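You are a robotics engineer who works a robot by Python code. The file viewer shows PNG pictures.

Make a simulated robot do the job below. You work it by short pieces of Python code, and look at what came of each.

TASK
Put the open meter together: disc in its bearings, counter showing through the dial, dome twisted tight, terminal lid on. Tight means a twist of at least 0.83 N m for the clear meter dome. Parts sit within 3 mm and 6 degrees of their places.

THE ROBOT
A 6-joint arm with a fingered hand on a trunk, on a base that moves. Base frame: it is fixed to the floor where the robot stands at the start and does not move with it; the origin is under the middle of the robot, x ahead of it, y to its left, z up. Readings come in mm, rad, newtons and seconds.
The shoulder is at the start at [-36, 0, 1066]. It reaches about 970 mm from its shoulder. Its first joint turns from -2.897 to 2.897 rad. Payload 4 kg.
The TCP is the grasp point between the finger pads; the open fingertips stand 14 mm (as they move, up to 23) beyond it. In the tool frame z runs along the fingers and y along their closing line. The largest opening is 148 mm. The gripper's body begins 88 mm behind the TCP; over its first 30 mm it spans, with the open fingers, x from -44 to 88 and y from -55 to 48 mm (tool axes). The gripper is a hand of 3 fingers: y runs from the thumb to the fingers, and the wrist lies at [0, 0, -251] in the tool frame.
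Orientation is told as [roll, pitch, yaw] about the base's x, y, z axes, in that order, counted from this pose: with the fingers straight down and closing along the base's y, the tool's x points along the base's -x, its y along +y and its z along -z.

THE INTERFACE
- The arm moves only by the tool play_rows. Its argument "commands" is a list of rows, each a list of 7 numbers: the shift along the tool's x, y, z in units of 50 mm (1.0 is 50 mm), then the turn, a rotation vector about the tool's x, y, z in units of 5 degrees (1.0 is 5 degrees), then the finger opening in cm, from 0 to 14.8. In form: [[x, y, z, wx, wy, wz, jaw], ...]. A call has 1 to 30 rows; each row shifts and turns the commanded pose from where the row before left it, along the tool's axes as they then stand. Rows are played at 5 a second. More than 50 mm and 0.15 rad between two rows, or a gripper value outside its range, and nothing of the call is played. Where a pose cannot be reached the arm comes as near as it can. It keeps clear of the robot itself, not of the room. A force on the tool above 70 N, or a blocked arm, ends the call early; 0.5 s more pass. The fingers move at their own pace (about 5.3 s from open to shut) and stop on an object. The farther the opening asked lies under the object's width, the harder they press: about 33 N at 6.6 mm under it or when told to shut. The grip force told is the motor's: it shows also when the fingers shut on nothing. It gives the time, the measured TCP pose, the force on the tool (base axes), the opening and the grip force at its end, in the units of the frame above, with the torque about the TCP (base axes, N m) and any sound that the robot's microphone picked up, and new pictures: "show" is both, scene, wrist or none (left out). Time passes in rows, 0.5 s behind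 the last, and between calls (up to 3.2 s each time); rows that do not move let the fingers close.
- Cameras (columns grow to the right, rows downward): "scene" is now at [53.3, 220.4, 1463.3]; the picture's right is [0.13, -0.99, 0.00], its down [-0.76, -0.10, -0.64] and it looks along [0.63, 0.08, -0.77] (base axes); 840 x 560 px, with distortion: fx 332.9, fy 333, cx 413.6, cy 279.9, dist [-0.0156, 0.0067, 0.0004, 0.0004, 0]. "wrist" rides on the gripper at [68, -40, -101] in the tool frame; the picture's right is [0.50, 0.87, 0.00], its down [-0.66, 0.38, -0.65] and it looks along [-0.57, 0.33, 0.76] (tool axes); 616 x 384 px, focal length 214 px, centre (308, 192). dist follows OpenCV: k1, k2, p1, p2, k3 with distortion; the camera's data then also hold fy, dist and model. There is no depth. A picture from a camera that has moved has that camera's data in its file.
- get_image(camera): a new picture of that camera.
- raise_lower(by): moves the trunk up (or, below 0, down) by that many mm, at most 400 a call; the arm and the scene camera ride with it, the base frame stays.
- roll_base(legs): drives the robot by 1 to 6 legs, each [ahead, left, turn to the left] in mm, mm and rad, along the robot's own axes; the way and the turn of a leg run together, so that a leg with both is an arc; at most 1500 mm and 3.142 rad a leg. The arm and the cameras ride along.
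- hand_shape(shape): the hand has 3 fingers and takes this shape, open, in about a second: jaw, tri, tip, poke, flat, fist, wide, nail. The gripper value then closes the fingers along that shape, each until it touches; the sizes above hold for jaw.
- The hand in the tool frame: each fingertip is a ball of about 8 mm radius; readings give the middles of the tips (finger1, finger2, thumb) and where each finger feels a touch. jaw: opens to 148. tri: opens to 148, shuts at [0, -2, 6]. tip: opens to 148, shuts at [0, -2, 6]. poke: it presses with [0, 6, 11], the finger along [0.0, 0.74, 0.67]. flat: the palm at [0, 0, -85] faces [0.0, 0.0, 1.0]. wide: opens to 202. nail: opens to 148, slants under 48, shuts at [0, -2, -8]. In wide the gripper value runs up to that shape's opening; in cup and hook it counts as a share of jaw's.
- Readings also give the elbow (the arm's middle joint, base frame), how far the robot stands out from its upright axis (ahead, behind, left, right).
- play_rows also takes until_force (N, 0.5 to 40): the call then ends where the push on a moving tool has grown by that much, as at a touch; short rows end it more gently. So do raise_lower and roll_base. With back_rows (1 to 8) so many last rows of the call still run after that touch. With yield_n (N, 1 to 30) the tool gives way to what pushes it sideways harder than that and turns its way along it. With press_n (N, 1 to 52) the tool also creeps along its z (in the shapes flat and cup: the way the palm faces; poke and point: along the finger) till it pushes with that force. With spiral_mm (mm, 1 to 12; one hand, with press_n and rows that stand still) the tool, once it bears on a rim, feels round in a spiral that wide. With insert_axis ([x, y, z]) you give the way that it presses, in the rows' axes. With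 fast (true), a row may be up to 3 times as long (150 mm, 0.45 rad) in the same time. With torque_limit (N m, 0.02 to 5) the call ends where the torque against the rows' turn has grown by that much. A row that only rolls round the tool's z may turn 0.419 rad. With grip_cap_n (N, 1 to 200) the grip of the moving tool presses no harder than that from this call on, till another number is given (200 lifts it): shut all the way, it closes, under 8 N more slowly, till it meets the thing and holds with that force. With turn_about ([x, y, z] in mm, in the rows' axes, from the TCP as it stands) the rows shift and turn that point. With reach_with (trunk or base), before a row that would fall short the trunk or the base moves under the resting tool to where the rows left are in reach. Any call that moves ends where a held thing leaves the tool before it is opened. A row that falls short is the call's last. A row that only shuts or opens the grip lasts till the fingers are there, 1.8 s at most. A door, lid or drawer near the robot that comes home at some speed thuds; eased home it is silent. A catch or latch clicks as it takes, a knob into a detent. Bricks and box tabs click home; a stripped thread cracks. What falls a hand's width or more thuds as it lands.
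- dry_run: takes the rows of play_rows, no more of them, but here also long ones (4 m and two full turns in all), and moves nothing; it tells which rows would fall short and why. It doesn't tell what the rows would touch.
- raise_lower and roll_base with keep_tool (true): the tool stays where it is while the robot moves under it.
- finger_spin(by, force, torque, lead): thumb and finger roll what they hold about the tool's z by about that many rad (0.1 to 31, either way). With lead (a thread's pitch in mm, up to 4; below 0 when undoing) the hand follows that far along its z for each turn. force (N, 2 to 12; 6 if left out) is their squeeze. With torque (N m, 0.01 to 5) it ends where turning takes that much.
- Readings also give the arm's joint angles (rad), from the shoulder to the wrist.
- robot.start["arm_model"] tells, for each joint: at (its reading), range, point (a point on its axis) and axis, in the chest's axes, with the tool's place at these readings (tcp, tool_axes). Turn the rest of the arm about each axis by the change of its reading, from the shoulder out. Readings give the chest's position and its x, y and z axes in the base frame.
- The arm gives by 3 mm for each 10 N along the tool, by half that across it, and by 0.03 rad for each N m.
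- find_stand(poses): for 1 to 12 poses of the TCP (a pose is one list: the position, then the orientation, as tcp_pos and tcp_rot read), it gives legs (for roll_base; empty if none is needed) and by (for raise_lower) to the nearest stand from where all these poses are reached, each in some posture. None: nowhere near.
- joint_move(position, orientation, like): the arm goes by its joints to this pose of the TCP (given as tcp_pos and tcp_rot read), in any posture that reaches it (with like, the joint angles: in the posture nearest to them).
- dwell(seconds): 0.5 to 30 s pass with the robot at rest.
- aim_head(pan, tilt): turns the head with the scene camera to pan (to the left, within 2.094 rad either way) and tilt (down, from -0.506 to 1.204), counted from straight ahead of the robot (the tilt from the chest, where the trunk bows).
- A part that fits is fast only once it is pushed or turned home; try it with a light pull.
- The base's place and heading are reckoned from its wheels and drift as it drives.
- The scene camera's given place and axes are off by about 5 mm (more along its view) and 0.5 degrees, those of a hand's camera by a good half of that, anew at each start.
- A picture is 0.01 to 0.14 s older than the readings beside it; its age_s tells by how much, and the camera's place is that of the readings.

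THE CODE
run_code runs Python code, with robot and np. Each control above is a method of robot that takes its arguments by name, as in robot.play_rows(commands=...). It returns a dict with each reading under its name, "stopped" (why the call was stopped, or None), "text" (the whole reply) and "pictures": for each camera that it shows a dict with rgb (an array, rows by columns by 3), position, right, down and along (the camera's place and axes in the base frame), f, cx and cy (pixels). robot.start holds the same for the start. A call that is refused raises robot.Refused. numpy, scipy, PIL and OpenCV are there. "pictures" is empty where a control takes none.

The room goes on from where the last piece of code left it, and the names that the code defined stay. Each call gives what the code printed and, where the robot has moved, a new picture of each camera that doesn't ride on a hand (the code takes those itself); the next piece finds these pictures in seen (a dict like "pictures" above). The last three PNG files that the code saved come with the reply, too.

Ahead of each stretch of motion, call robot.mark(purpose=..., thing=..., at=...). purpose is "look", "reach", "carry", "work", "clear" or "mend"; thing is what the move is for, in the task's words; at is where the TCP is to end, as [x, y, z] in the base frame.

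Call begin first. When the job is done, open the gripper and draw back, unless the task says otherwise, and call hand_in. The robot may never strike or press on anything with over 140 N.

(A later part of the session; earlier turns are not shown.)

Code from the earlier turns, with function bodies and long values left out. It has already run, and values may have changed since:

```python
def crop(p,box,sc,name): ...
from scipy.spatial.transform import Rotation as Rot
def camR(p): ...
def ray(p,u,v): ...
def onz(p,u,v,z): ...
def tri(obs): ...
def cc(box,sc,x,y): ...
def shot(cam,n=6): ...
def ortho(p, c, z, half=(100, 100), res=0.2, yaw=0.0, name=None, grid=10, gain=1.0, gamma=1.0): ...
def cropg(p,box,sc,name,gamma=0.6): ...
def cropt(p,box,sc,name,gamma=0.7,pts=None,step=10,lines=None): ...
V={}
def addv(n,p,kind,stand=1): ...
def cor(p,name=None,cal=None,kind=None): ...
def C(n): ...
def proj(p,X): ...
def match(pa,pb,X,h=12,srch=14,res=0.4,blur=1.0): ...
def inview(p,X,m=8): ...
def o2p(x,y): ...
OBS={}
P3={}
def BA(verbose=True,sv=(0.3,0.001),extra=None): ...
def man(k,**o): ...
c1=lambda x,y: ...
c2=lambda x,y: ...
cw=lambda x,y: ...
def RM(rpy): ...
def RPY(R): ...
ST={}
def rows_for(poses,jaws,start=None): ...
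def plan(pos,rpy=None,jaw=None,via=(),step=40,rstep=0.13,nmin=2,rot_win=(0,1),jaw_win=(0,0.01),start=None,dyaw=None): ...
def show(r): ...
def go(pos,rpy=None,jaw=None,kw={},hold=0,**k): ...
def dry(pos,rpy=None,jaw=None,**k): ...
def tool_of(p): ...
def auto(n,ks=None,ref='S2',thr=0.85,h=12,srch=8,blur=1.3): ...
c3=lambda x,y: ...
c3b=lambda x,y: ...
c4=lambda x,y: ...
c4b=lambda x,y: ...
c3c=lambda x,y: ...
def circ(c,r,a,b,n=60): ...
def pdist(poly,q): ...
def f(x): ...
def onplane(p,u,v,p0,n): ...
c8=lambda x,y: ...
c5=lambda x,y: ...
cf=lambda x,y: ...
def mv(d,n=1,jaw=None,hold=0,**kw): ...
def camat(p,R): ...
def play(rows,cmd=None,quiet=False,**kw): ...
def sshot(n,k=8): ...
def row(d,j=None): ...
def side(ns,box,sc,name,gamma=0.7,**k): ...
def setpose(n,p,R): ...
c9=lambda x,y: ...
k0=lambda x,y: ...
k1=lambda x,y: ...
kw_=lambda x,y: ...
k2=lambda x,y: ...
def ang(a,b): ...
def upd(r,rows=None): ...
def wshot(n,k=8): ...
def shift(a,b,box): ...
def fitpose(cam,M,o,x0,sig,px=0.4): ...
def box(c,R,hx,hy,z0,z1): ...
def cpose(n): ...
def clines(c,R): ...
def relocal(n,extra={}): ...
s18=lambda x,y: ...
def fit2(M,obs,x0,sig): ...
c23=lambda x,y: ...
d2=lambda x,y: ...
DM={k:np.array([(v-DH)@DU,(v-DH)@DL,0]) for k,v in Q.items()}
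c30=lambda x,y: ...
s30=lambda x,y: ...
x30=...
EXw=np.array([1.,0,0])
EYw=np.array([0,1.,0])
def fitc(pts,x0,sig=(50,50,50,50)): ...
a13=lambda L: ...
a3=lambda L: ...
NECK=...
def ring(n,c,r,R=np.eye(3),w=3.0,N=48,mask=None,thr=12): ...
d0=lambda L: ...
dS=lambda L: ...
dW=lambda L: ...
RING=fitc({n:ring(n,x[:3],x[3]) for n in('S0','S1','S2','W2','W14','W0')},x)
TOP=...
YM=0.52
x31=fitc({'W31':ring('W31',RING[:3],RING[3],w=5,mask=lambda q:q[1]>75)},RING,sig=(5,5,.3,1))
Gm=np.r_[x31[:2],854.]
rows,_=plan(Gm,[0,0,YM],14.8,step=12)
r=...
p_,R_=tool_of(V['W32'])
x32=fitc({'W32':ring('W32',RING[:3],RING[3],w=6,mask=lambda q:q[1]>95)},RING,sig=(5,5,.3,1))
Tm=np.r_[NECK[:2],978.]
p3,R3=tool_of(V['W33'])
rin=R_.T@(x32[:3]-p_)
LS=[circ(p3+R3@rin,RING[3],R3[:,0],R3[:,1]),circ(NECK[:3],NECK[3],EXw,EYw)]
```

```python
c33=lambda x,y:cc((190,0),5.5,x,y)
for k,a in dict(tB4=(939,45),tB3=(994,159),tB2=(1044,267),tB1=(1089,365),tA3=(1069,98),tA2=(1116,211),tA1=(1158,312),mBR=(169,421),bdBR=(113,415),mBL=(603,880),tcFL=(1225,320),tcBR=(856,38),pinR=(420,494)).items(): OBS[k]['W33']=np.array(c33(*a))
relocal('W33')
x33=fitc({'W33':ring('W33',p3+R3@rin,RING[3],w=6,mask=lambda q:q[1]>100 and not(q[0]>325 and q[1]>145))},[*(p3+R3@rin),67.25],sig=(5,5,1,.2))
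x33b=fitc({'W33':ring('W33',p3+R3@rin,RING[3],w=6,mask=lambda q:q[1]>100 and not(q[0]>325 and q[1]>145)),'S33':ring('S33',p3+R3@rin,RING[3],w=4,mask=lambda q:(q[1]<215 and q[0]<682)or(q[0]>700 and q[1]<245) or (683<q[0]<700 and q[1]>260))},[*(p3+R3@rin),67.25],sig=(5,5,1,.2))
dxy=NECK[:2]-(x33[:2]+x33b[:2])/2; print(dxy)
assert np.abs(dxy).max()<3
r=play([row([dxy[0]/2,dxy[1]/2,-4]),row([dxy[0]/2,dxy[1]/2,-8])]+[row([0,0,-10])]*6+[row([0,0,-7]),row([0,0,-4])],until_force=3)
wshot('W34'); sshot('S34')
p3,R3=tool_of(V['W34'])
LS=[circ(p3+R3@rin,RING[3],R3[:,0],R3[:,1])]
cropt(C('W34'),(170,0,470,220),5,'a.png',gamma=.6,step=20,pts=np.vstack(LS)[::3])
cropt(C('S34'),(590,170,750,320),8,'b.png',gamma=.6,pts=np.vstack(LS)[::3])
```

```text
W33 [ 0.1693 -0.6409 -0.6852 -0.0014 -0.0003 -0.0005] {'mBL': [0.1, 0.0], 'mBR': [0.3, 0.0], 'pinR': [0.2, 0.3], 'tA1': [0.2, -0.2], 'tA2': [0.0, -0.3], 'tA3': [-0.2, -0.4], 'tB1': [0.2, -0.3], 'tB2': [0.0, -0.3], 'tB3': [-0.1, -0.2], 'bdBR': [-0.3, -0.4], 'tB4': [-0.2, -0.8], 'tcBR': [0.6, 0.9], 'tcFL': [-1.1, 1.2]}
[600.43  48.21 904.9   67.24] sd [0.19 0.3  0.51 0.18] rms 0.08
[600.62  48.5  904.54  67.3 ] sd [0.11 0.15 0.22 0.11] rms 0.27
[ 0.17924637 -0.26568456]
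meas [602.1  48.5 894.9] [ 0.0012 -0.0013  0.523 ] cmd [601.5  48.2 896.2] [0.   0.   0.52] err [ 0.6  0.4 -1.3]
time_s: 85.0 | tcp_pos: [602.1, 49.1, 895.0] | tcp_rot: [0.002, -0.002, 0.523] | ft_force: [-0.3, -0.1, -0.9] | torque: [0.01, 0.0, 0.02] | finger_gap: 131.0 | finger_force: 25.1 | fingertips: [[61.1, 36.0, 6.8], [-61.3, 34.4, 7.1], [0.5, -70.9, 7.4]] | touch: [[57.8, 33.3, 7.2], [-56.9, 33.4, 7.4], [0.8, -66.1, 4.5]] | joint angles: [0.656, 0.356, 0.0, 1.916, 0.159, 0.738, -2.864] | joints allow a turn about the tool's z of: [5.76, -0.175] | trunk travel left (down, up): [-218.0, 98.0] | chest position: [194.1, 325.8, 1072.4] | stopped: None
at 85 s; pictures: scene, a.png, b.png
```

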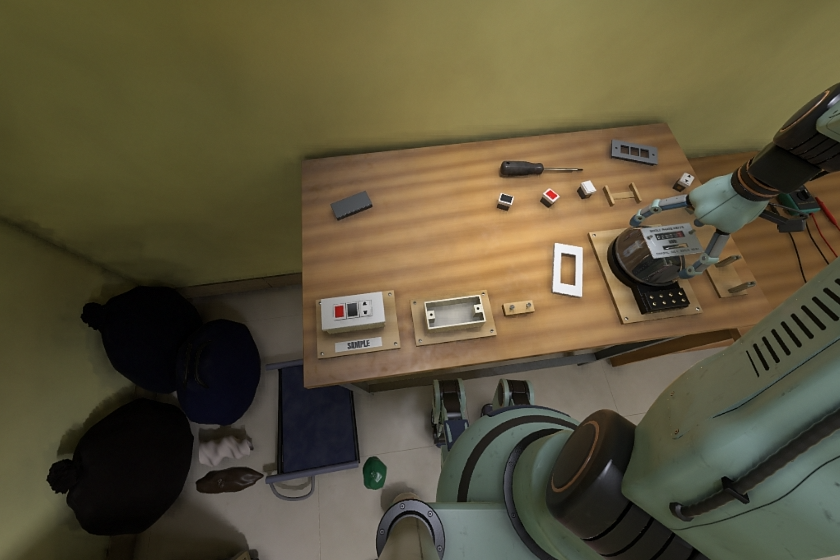

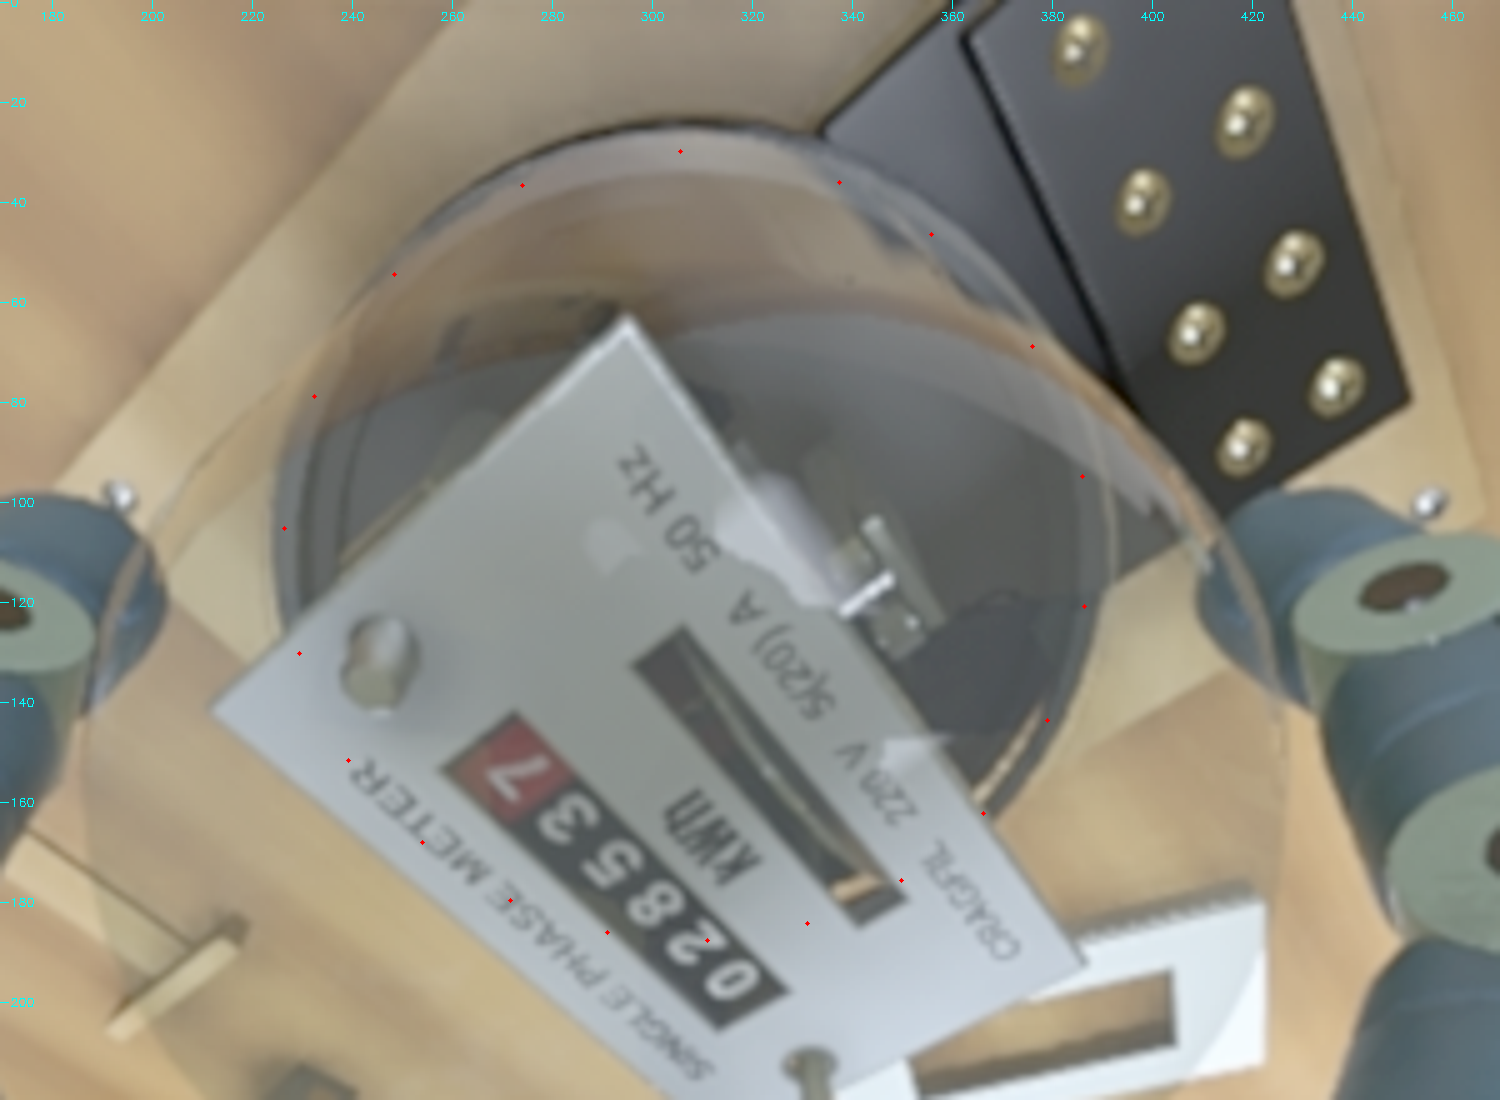

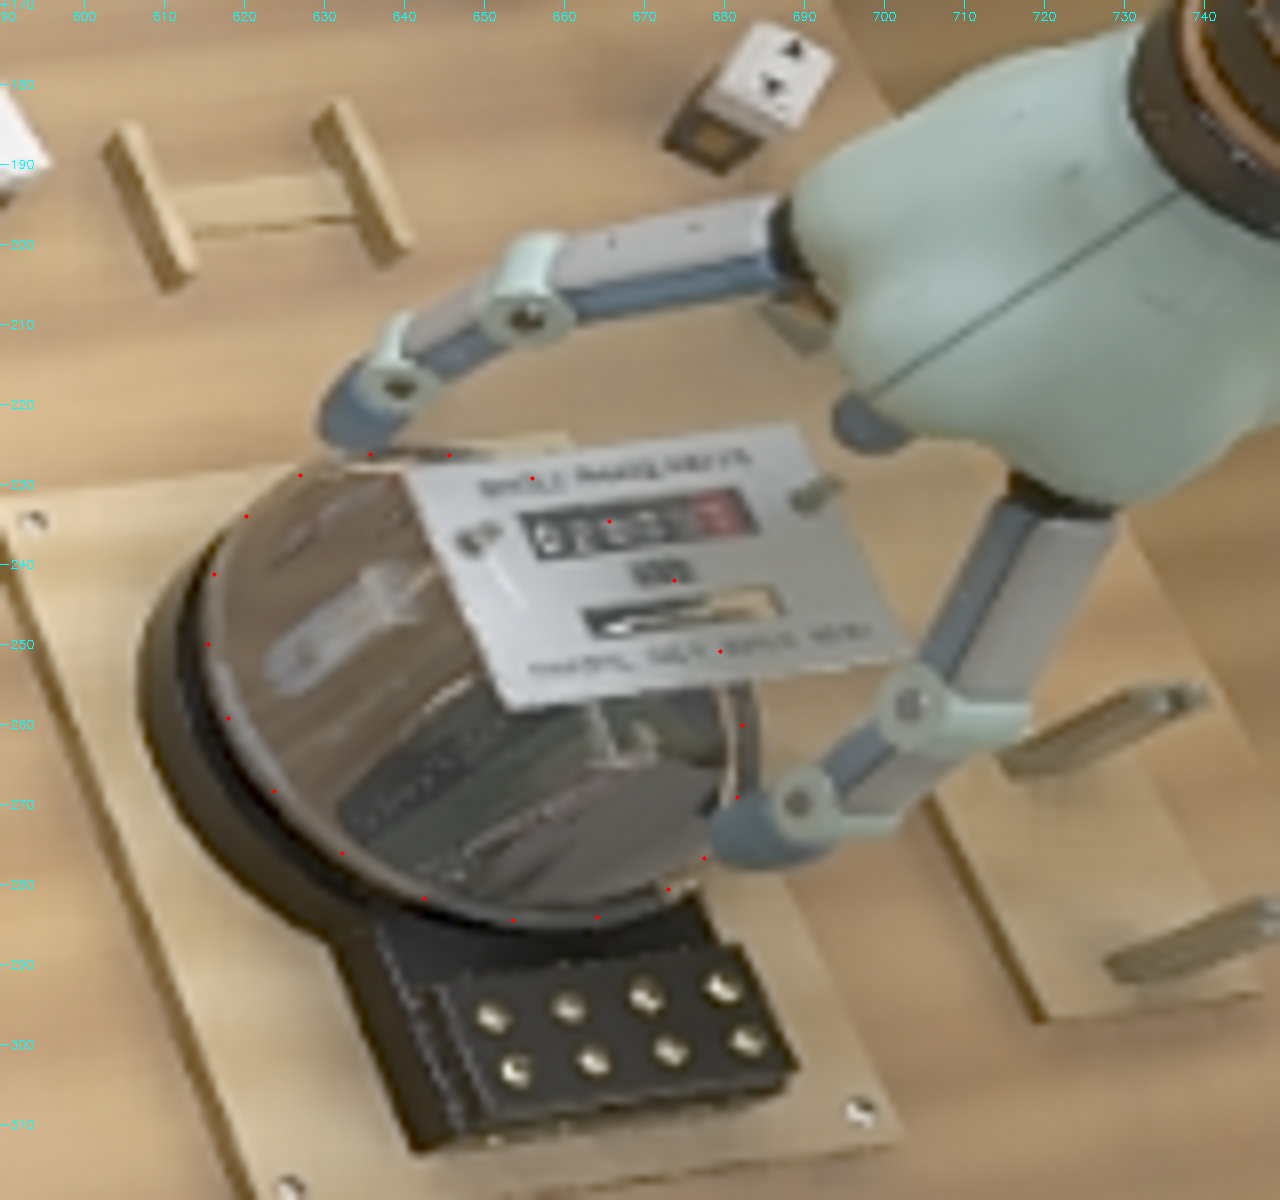

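```python
c34=lambda x,y:cc((170,0),5,x,y)
for k,a in dict(tB4=(1080,52),tB3=(1142,203),tB2=(1196,334),tB1=(1243,447),tA3=(1245,123),tA2=(1293,265),tA1=(1337,387),mBR=(120,497),tcFL=(1413,401),tcBR=(968,40)).items(): OBS[k]['W34']=np.array(c34(*a))
R30=Rot.from_euler('xyz',x30[3:]).as_matrix()
for k in DM: P3['on_'+k]=x30[:3]+R30@DM[k]
relocal('W34',{'on_'+k:c34(*a) for k,a in dict(dC=(206,709),dA=(1089,966),wD=(516,707),wC=(436,769),wA=(794,991),wB=(722,1033)).items()})
a=C('W33');b=C('W34'); rc=b['position']+camR(b)@camR(a).T@((x33[:3]+x33b[:3])/2-a['position']); print(rc)
dxy=NECK[:2]-rc[:2]; print(dxy); assert np.abs(dxy).max()<2.5
r=play([row([dxy[0],dxy[1],-1.5])]+[row([0,0,-1.2])]*11,until_force=4)
wshot('W35'); sshot('S35')
cropt(C('W35'),(170,0,470,220),5,'a.png',gamma=.6,step=20)
cropt(C('S35'),(590,170,750,320),8,'b.png',gamma=.6)
```

```text
W34 [-0.0333 -0.643  -0.0725 -0.0043 -0.0016  0.0033] {'mBR': [0.3, -0.8], 'tA1': [-0.3, -0.3], 'tA2': [-0.1, -0.6], 'tA3': [-0.5, -1.0], 'tB1': [-0.1, -0.0], 'tB2': [-0.3, -0.8], 'tB3': [-0.5, -1.3], 'tB4': [-0.6, -1.4], 'tcBR': [1.0, 1.5], 'tcFL': [-1.2, 0.5], 'on_dC': [0.3, -0.1], 'on_dA': [0.4, 1.4], 'on_wD': [0.7, 0.9], 'on_wC': [1.3, 0.7], 'on_wA': [-0.5, 0.6], 'on_wB': [-0.4, 0.2]}
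[600.71341176  47.85680771 821.54091518]
[-0.00818055  0.23331171]
meas [601.7  49.3 891.5] [-0.0003 -0.0011  0.5222] cmd [601.8  48.6 880.9] [0.   0.   0.52] err [-0.1  0.7 10.7]
time_s: 86.7 | tcp_pos: [601.2, 49.2, 891.3] | tcp_rot: [0.0, -0.002, 0.523] | ft_force: [0.3, -0.2, -1.7] | torque: [-0.04, 0.03, -0.02] | finger_gap: 131.0 | finger_force: 25.1 | fingertips: [[61.1, 36.0, 6.8], [-61.3, 34.4, 7.1], [0.5, -70.9, 7.4]] | touch: [[58.1, 33.4, 6.3], [-57.2, 33.9, 7.3], [-0.3, -66.2, 5.0]] | joint angles: [0.654, 0.361, 0.0, 1.92, 0.159, 0.73, -2.862] | joints allow a turn about the tool's z of: [5.76, -0.175] | trunk travel left (down, up): [-218.0, 98.0] | chest position: [194.0, 325.9, 1072.4] | stopped in row 6: the force on the tool changed by as much as was asked; the commanded pose now lies on the row's line, as far along as the tool got | stopped: stopped in row 6: the force on the tool changed by as much as was asked; the commanded pose now lies on the row's line, as far along as the tool got
at 87 s; pictures: scene, a.png, b.png
```

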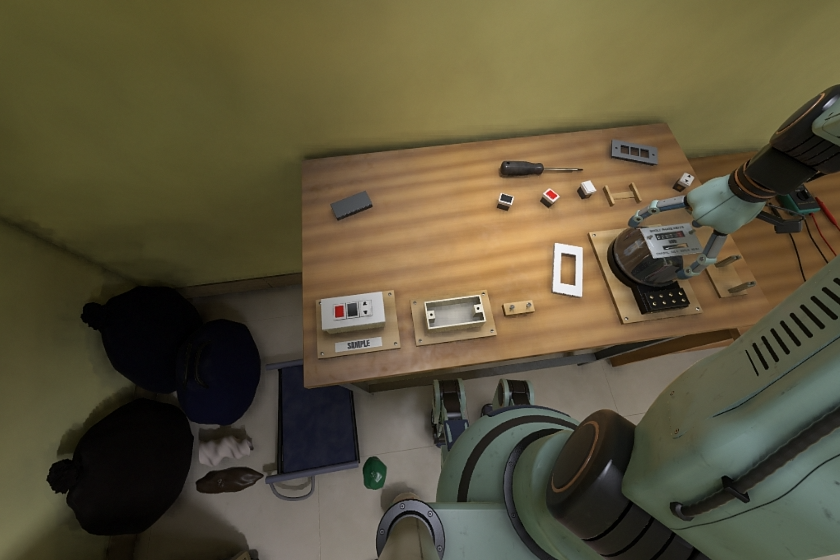

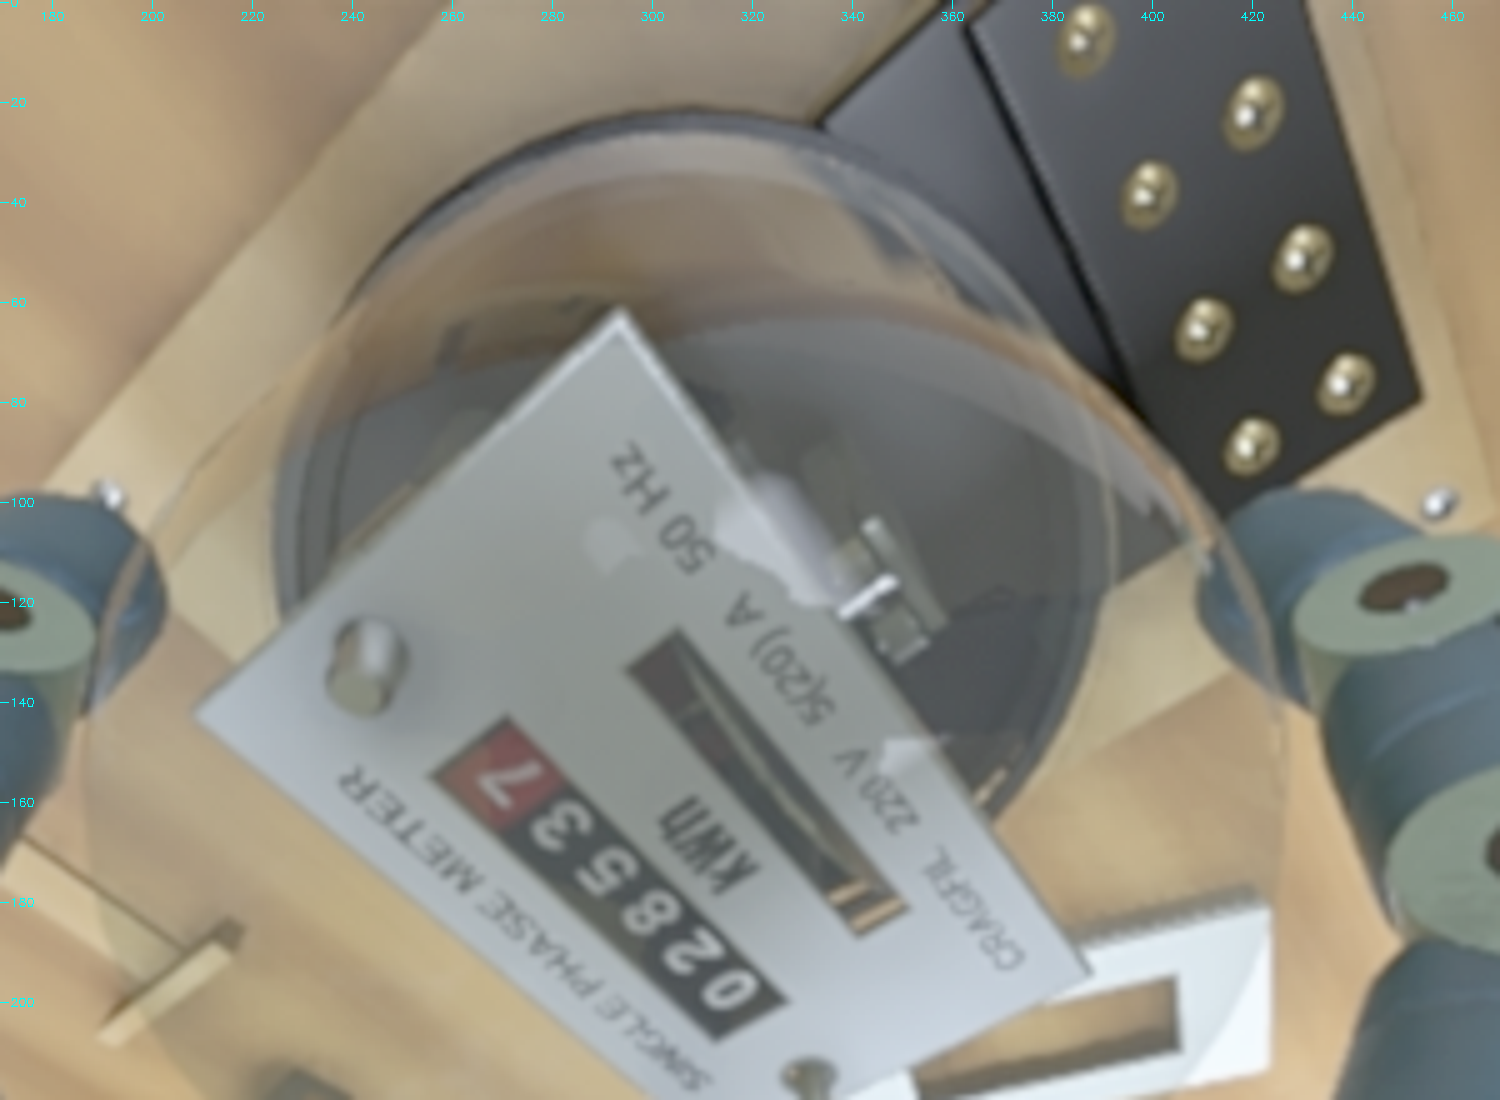

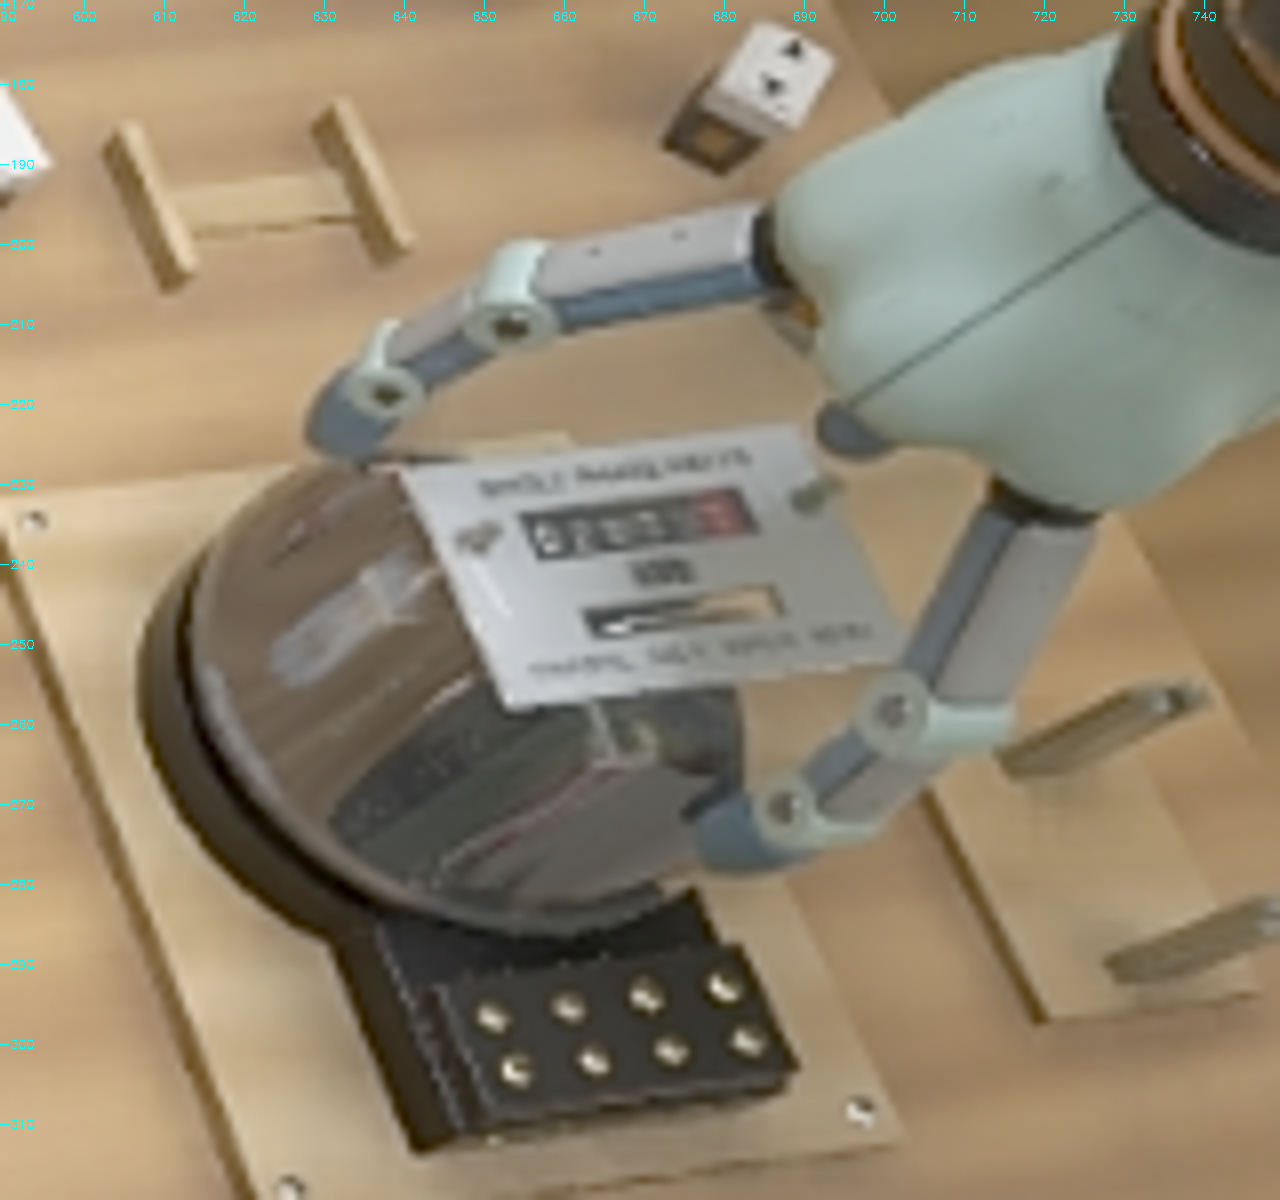

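```python
robot.mark(purpose='work',thing='dome',at=[601,49,889])
r=play([[0,0,0,0,0,0,11.5]]*5,press_n=7)
```

```text
meas [601.6  48.4 887.7] [-0.0001 -0.0067  0.5218] cmd [601.7  49.3 891.5] [0.   0.   0.52] err [-0.1 -0.9 -3.9]
time_s: 87.9 | tcp_pos: [601.3, 49.5, 887.5] | tcp_rot: [0.001, -0.006, 0.522] | ft_force: [-1.4, -1.7, 5.5] | mean force: [-1.35, -1.11, 1.41] | torque: [0.17, -0.04, 0.06] | finger_gap: 131.0 | finger_force: 25.2 | fingertips: [[63.1, 35.9, 6.5], [-61.2, 35.8, 7.4], [0.5, -70.9, 7.4]] | touch: [[58.1, 33.2, 7.8], [-55.5, 34.7, 7.4], [0.7, -65.7, 4.8]] | joint angles: [0.658, 0.37, 0.0, 1.925, 0.169, 0.714, -2.875] | joints allow a turn about the tool's z of: [5.76, -0.175] | trunk travel left (down, up): [-218.0, 98.0] | chest position: [193.5, 325.9, 1072.4] | stopped: None
at 88 s; pictures: scene
```

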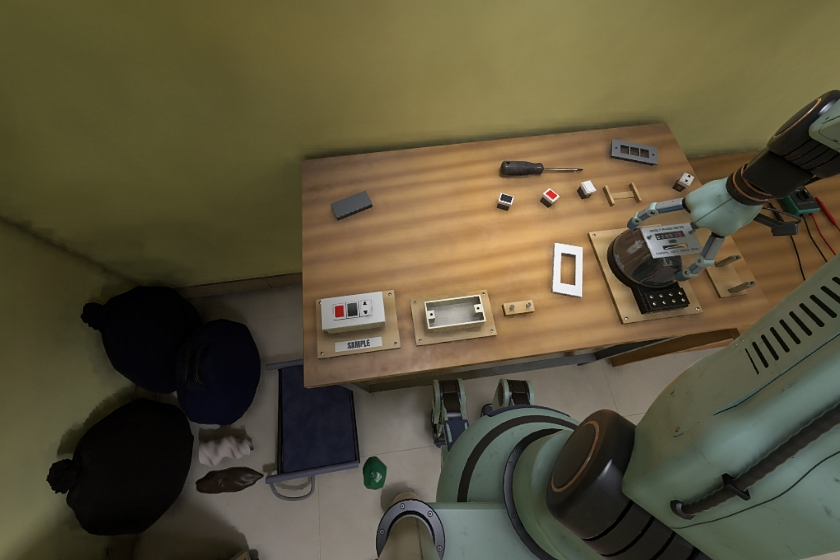

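```python
def tw(a): return [0,0,0,0,0,float(np.degrees(a)/5),11.5]
r=play([tw(0.05),tw(0.1)]+[tw(0.13)]*10,press_n=6,torque_limit=0.5)
wshot('W36'); sshot('S36')
cropt(C('W36'),(170,0,470,220),5,'a.png',gamma=.6,step=20)
cropt(C('S36'),(590,170,750,320),8,'b.png',gamma=.6)
```

```text
meas [599.5  47.5 884.7] [ 0.0021 -0.0024 -0.8585] cmd [601.6  48.4 887.7] [ 0.    0.   -0.93] err [-2.1 -0.9 -3. ]
time_s: 91.0 | tcp_pos: [599.4, 47.1, 884.1] | tcp_rot: [0.003, -0.003, -0.858] | ft_force: [-4.0, 0.9, 1.4] | torque: [-0.04, 0.04, -0.27] | finger_gap: 130.9 | finger_force: 25.0 | fingertips: [[60.2, 37.1, 7.4], [-61.9, 34.0, 6.9], [0.5, -70.9, 7.4]] | touch: [[55.3, 34.8, 6.1], [-58.8, 31.5, 6.8], [-0.1, -66.5, 4.8]] | joint angles: [0.658, 0.372, 0.0, 1.93, 0.166, 0.707, -1.491] | joints allow a turn about the tool's z of: [4.363, -1.396] | trunk travel left (down, up): [-218.0, 98.0] | chest position: [193.6, 326.4, 1072.3] | stopped in row 12: the torque grew by the amount asked; the commanded pose is now the measured one | stopped: stopped in row 12: the torque grew by the amount asked; the commanded pose is now the measured one
at 91 s; pictures: scene, a.png, b.png
```

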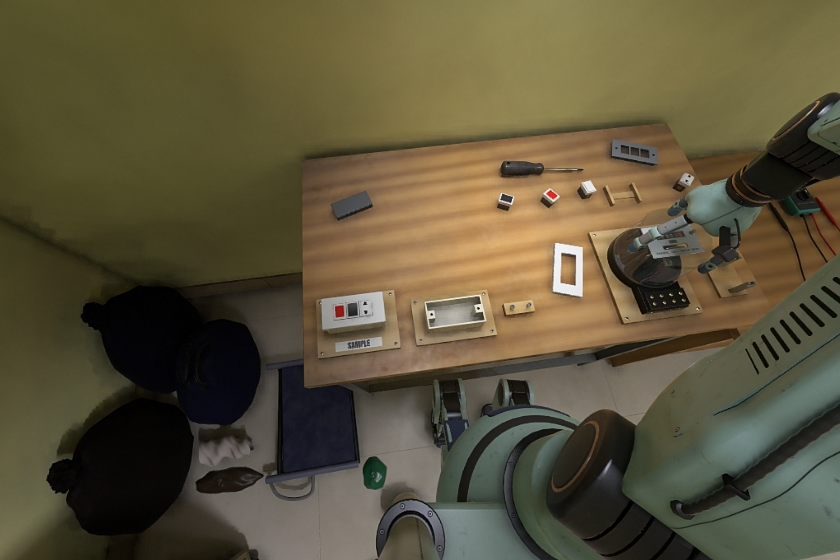

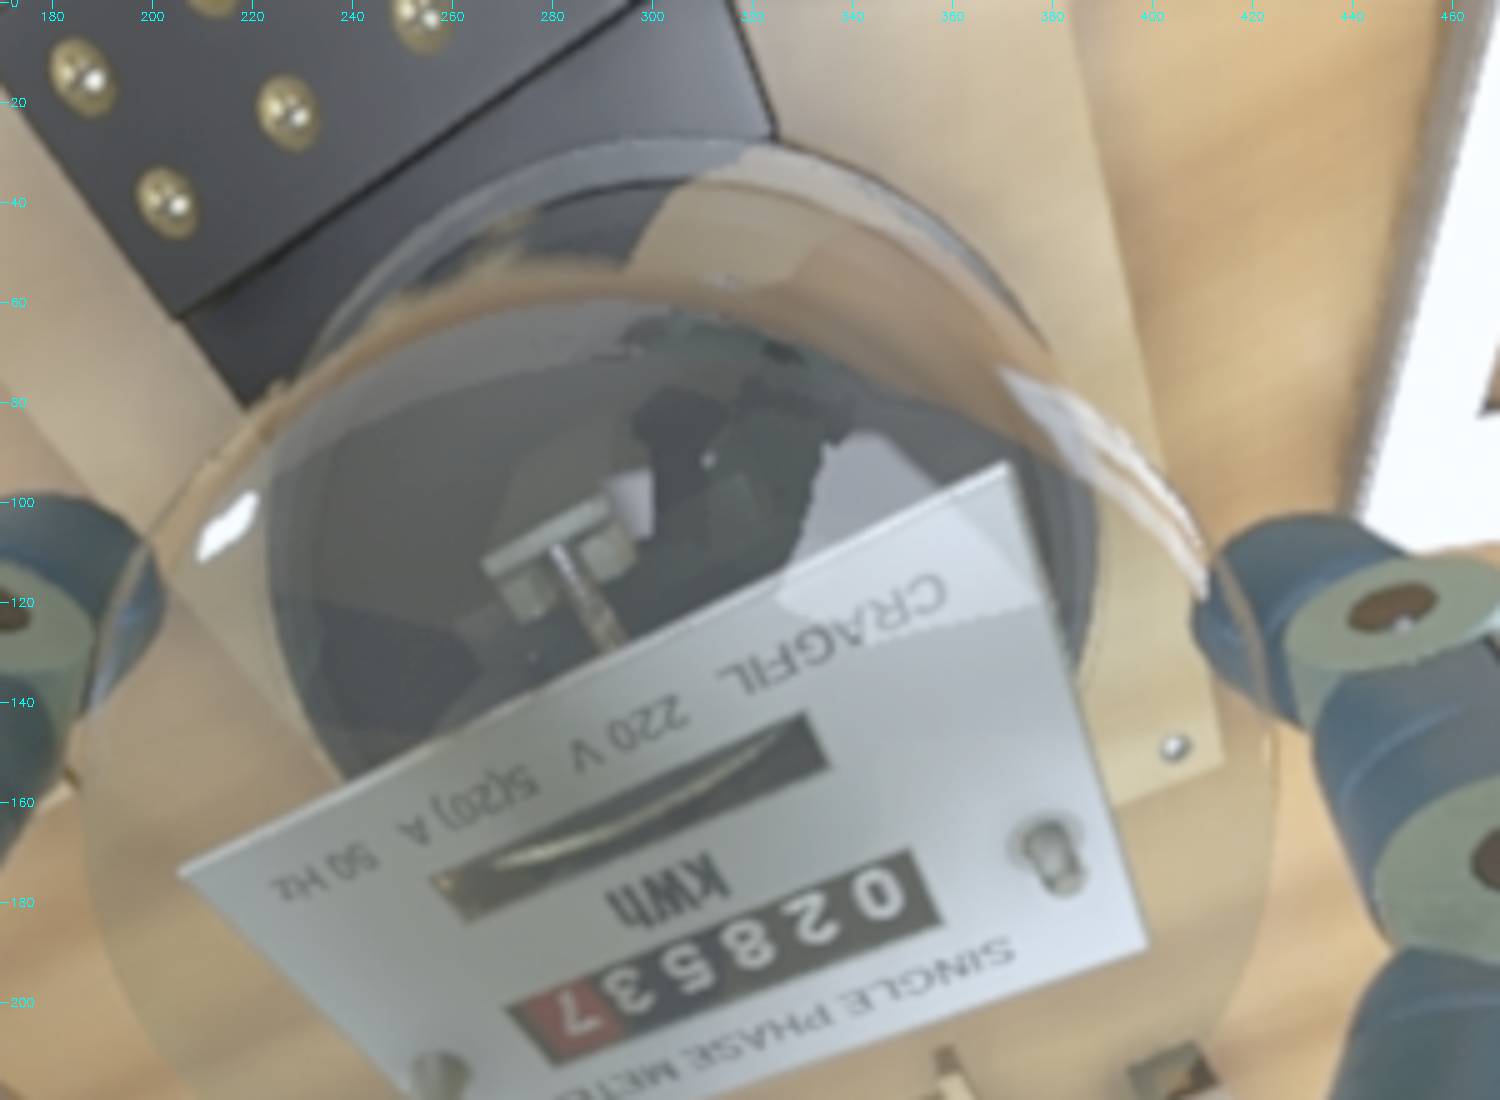

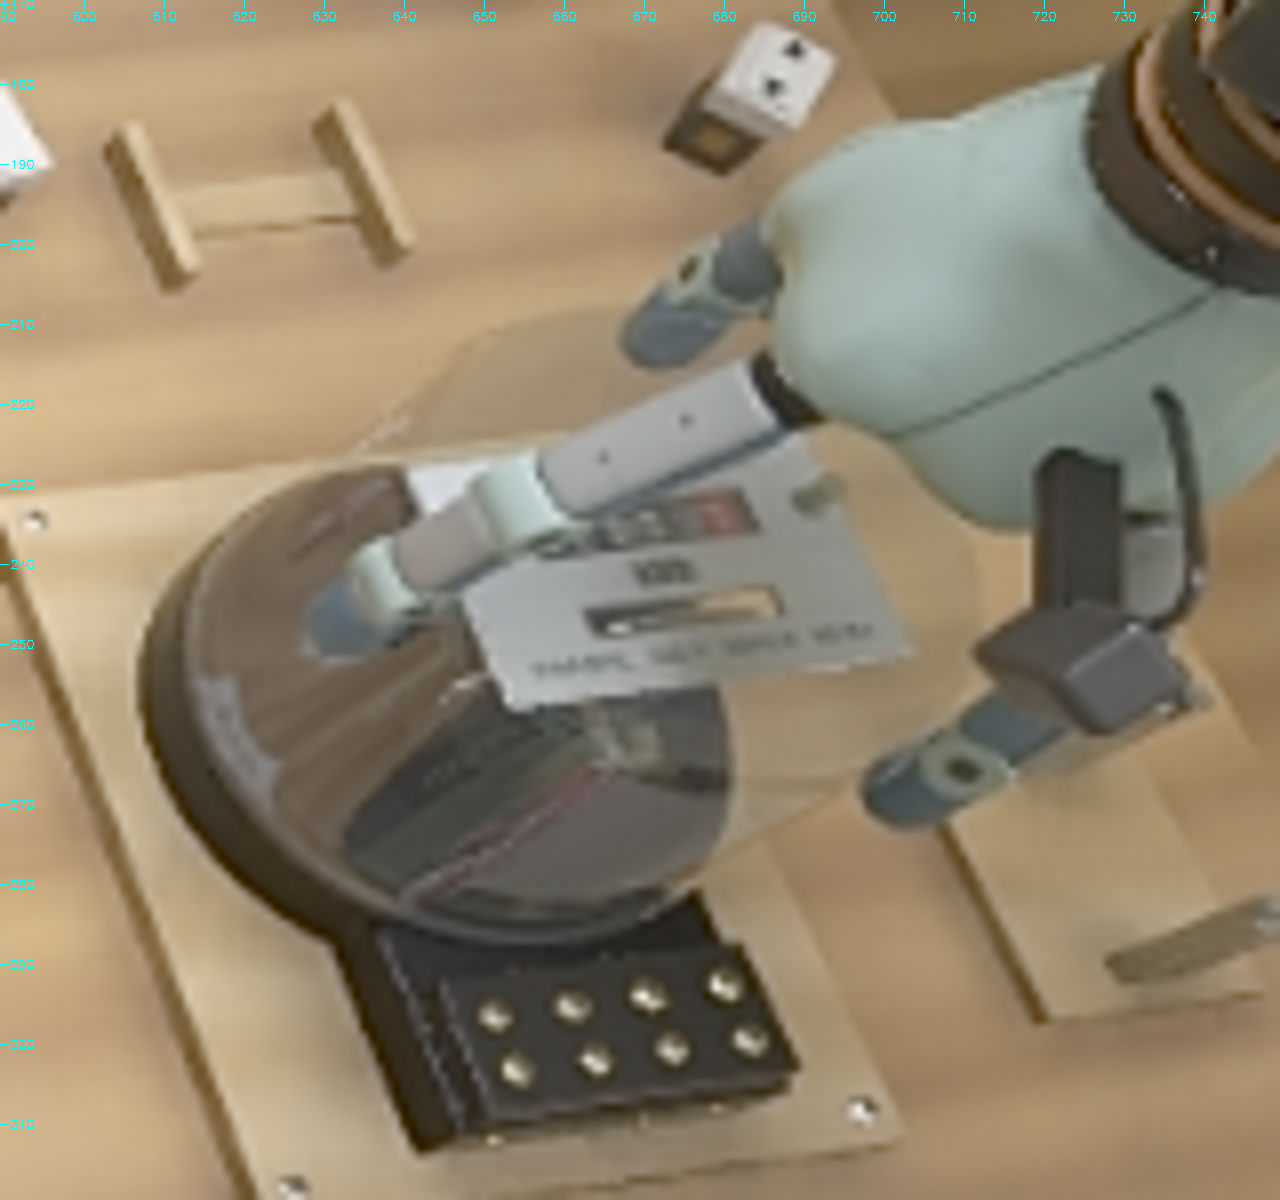

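```python
r=play([tw(0.018)]*12,press_n=6,torque_limit=1.35)
```

```text
meas [601.1  46.8 884. ] [ 0.0031 -0.0037 -1.0351] cmd [599.5  47.5 884.7] [ 0.0026 -0.0018 -1.0745] err [ 1.6 -0.6 -0.7]
time_s: 94.7 | tcp_pos: [601.3, 46.9, 884.1] | tcp_rot: [0.003, -0.004, -1.036] | ft_force: [-2.9, -1.6, 5.7] | torque: [-0.01, 0.04, 0.92] | finger_gap: 130.7 | finger_force: 25.2 | fingertips: [[62.2, 35.8, 7.9], [-60.7, 34.9, 7.0], [0.0, -71.7, 6.3]] | touch: [[58.5, 33.6, 7.8], [-57.0, 33.3, 7.3], [0.8, -67.1, 5.0]] | joint angles: [0.656, 0.374, 0.0, 1.927, 0.164, 0.707, -1.312] | joints allow a turn about the tool's z of: [4.189, -1.745] | trunk travel left (down, up): [-218.0, 98.0] | chest position: [193.4, 326.0, 1072.4] | stopped: None
at 95 s; pictures: scene
```

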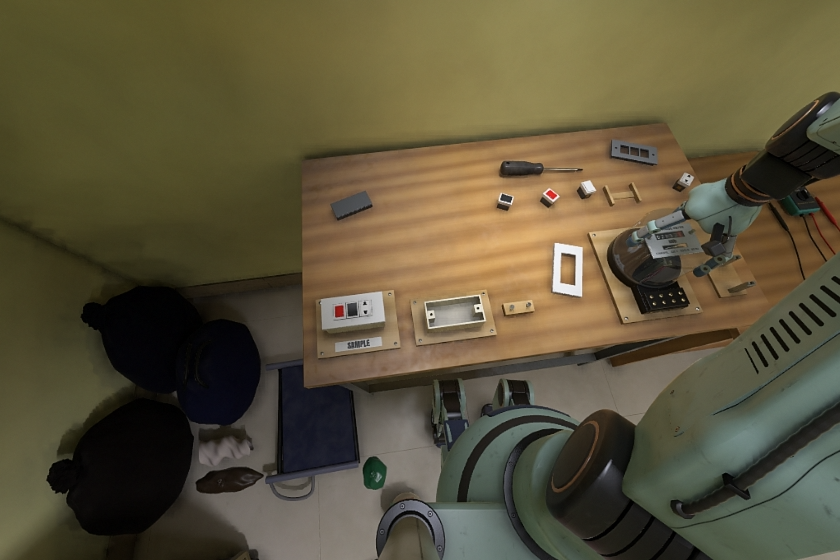

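```python
r=play([tw(0.016)]*7,press_n=2,torque_limit=0.35)
wshot('W37'); sshot('S37')
cropt(C('W37'),(170,0,470,240),5,'a.png',gamma=.6,step=20)
cropt(C('S37'),(590,170,750,320),8,'b.png',gamma=.6)
```

```text
meas [600.7  47.5 884.4] [ 0.0016 -0.0042 -1.0464] cmd [600.3  47.2 884.3] [ 0.0035 -0.0033 -1.1471] err [0.3 0.4 0. ]
time_s: 96.0 | tcp_pos: [600.8, 47.1, 884.3] | tcp_rot: [0.001, -0.005, -1.047] | ft_force: [-2.4, 1.4, 0.9] | torque: [0.0, -0.04, 0.74] | finger_gap: 130.8 | finger_force: 25.1 | fingertips: [[61.8, 35.9, 6.8], [-61.4, 33.5, 6.7], [-0.2, -71.0, 7.4]] | touch: [[58.0, 33.5, 7.2], [-57.4, 32.3, 7.1], [0.3, -66.3, 4.5]] | joint angles: [0.658, 0.372, 0.0, 1.929, 0.162, 0.707, -1.3] | joints allow a turn about the tool's z of: [4.189, -1.745] | trunk travel left (down, up): [-218.0, 98.0] | chest position: [193.7, 326.1, 1072.4] | stopped in row 4: the torque grew by the amount asked; the commanded pose is now the measured one | stopped: stopped in row 4: the torque grew by the amount asked; the commanded pose is now the measured one
at 96 s; pictures: scene, a.png, b.png
```

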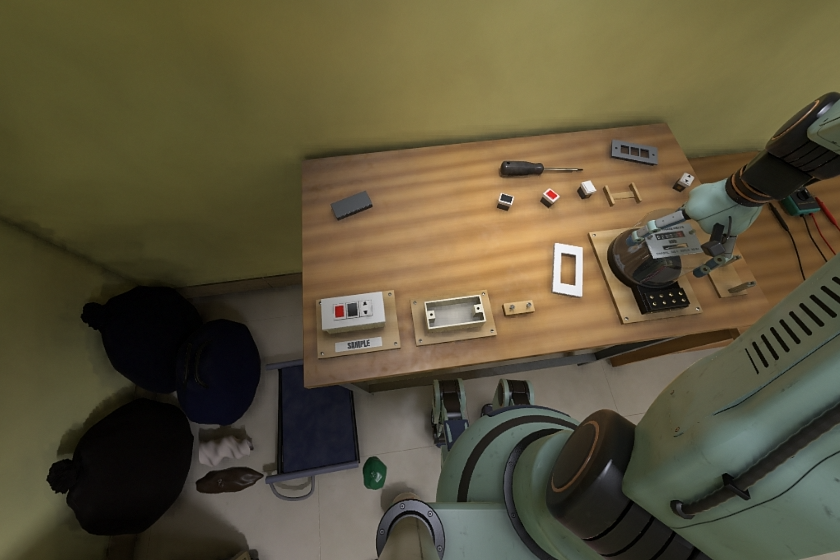

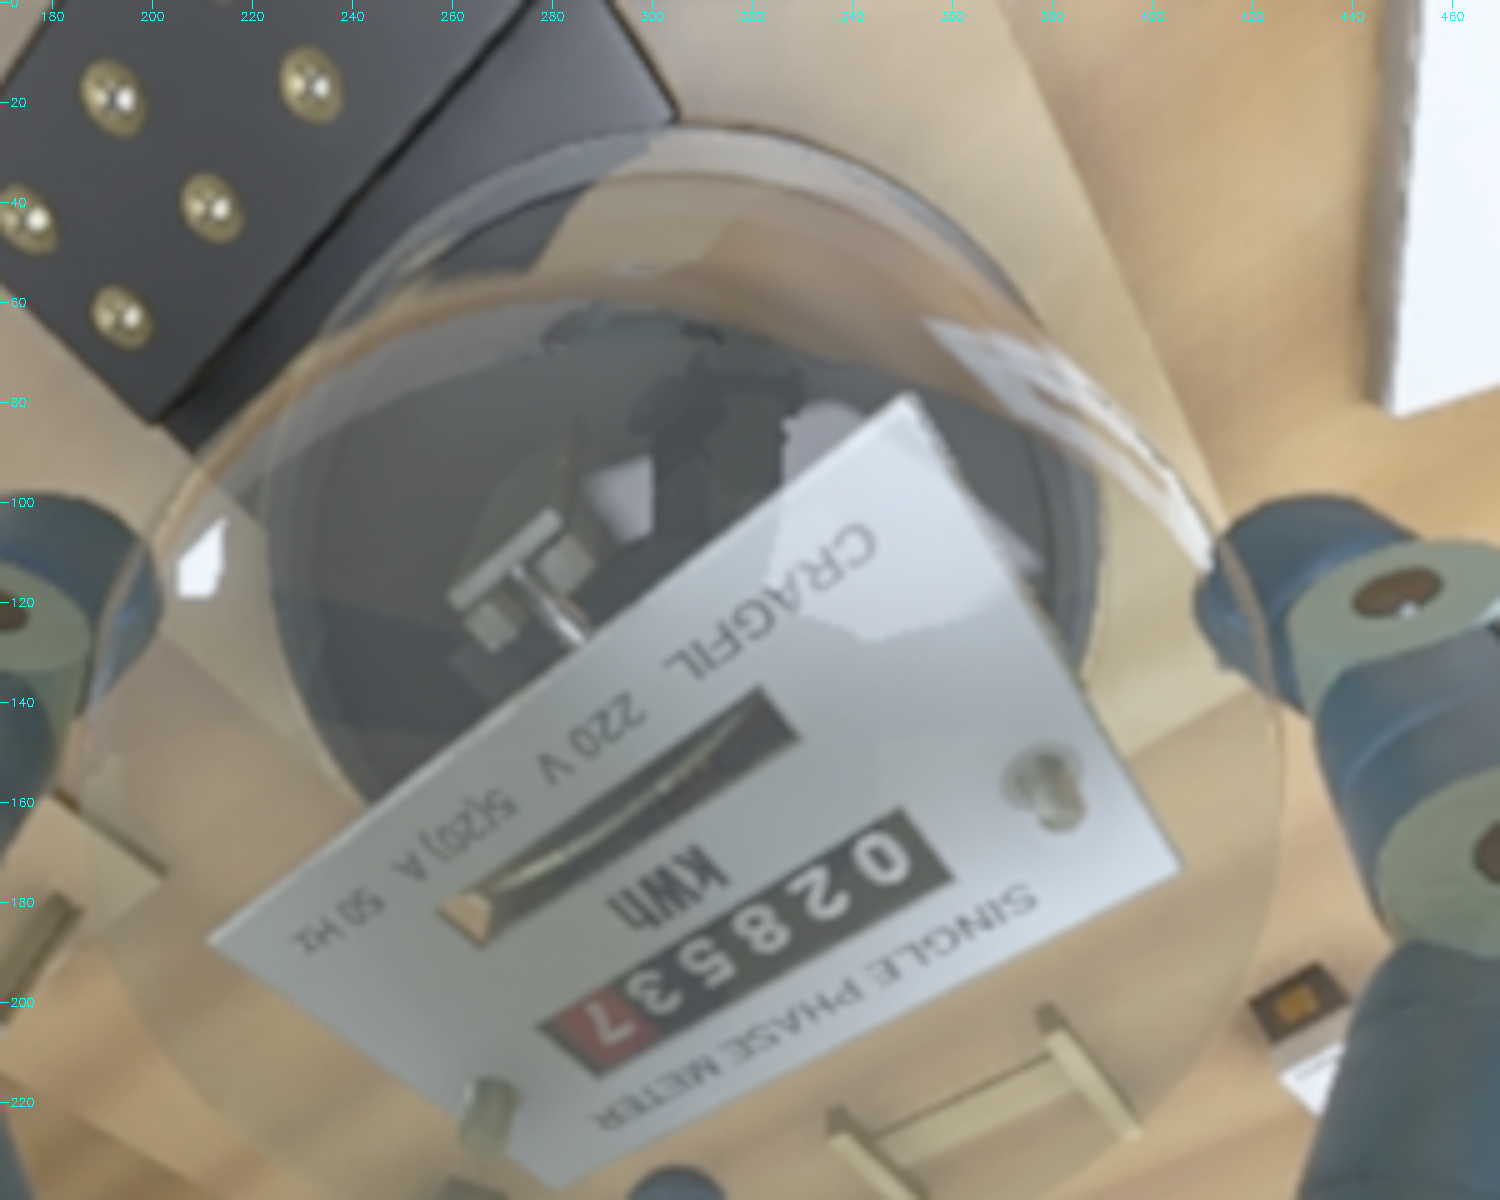

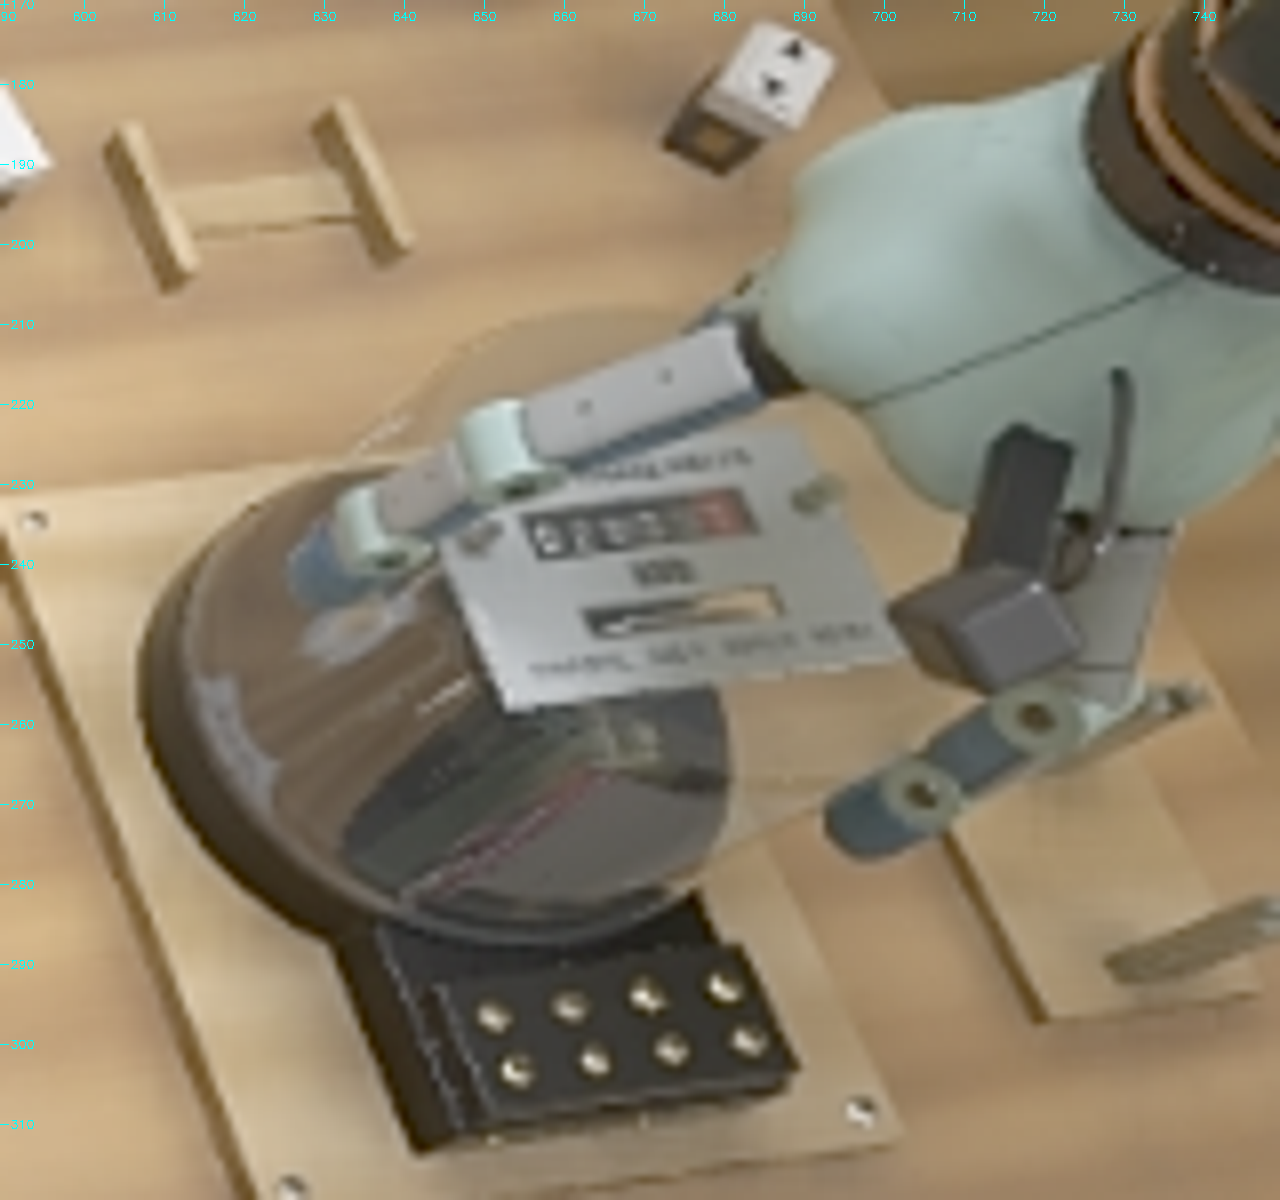

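```python
r=play([tw(0.011)]*3+[tw(0)]*3,torque_limit=0.7)
yw=RPY(ST['Rm'])[2]
```

```text
meas [600.4  47.4 884.2] [ 0.0021 -0.0032 -1.0644] cmd [600.7  47.5 884.4] [ 0.0018 -0.0041 -1.0794] err [-0.3 -0.1 -0.1]
time_s: 98.5 | tcp_pos: [601.2, 46.7, 884.3] | tcp_rot: [0.002, -0.004, -1.065] | ft_force: [-3.1, -1.0, -0.4] | mean force: [-3.5, -0.54, -0.16] | torque: [-0.01, 0.0, 1.17] | finger_gap: 130.7 | finger_force: 25.0 | fingertips: [[63.6, 34.6, 7.0], [-61.2, 34.8, 7.6], [-0.5, -71.7, 6.3]] | touch: [[58.8, 32.9, 6.8], [-55.8, 33.4, 7.7], [0.5, -67.5, 4.6]] | joint angles: [0.658, 0.374, 0.0, 1.927, 0.162, 0.707, -1.283] | joints allow a turn about the tool's z of: [4.189, -1.745] | trunk travel left (down, up): [-218.0, 98.0] | chest position: [193.6, 325.9, 1072.4] | stopped: None
at 98 s; pictures: scene
```

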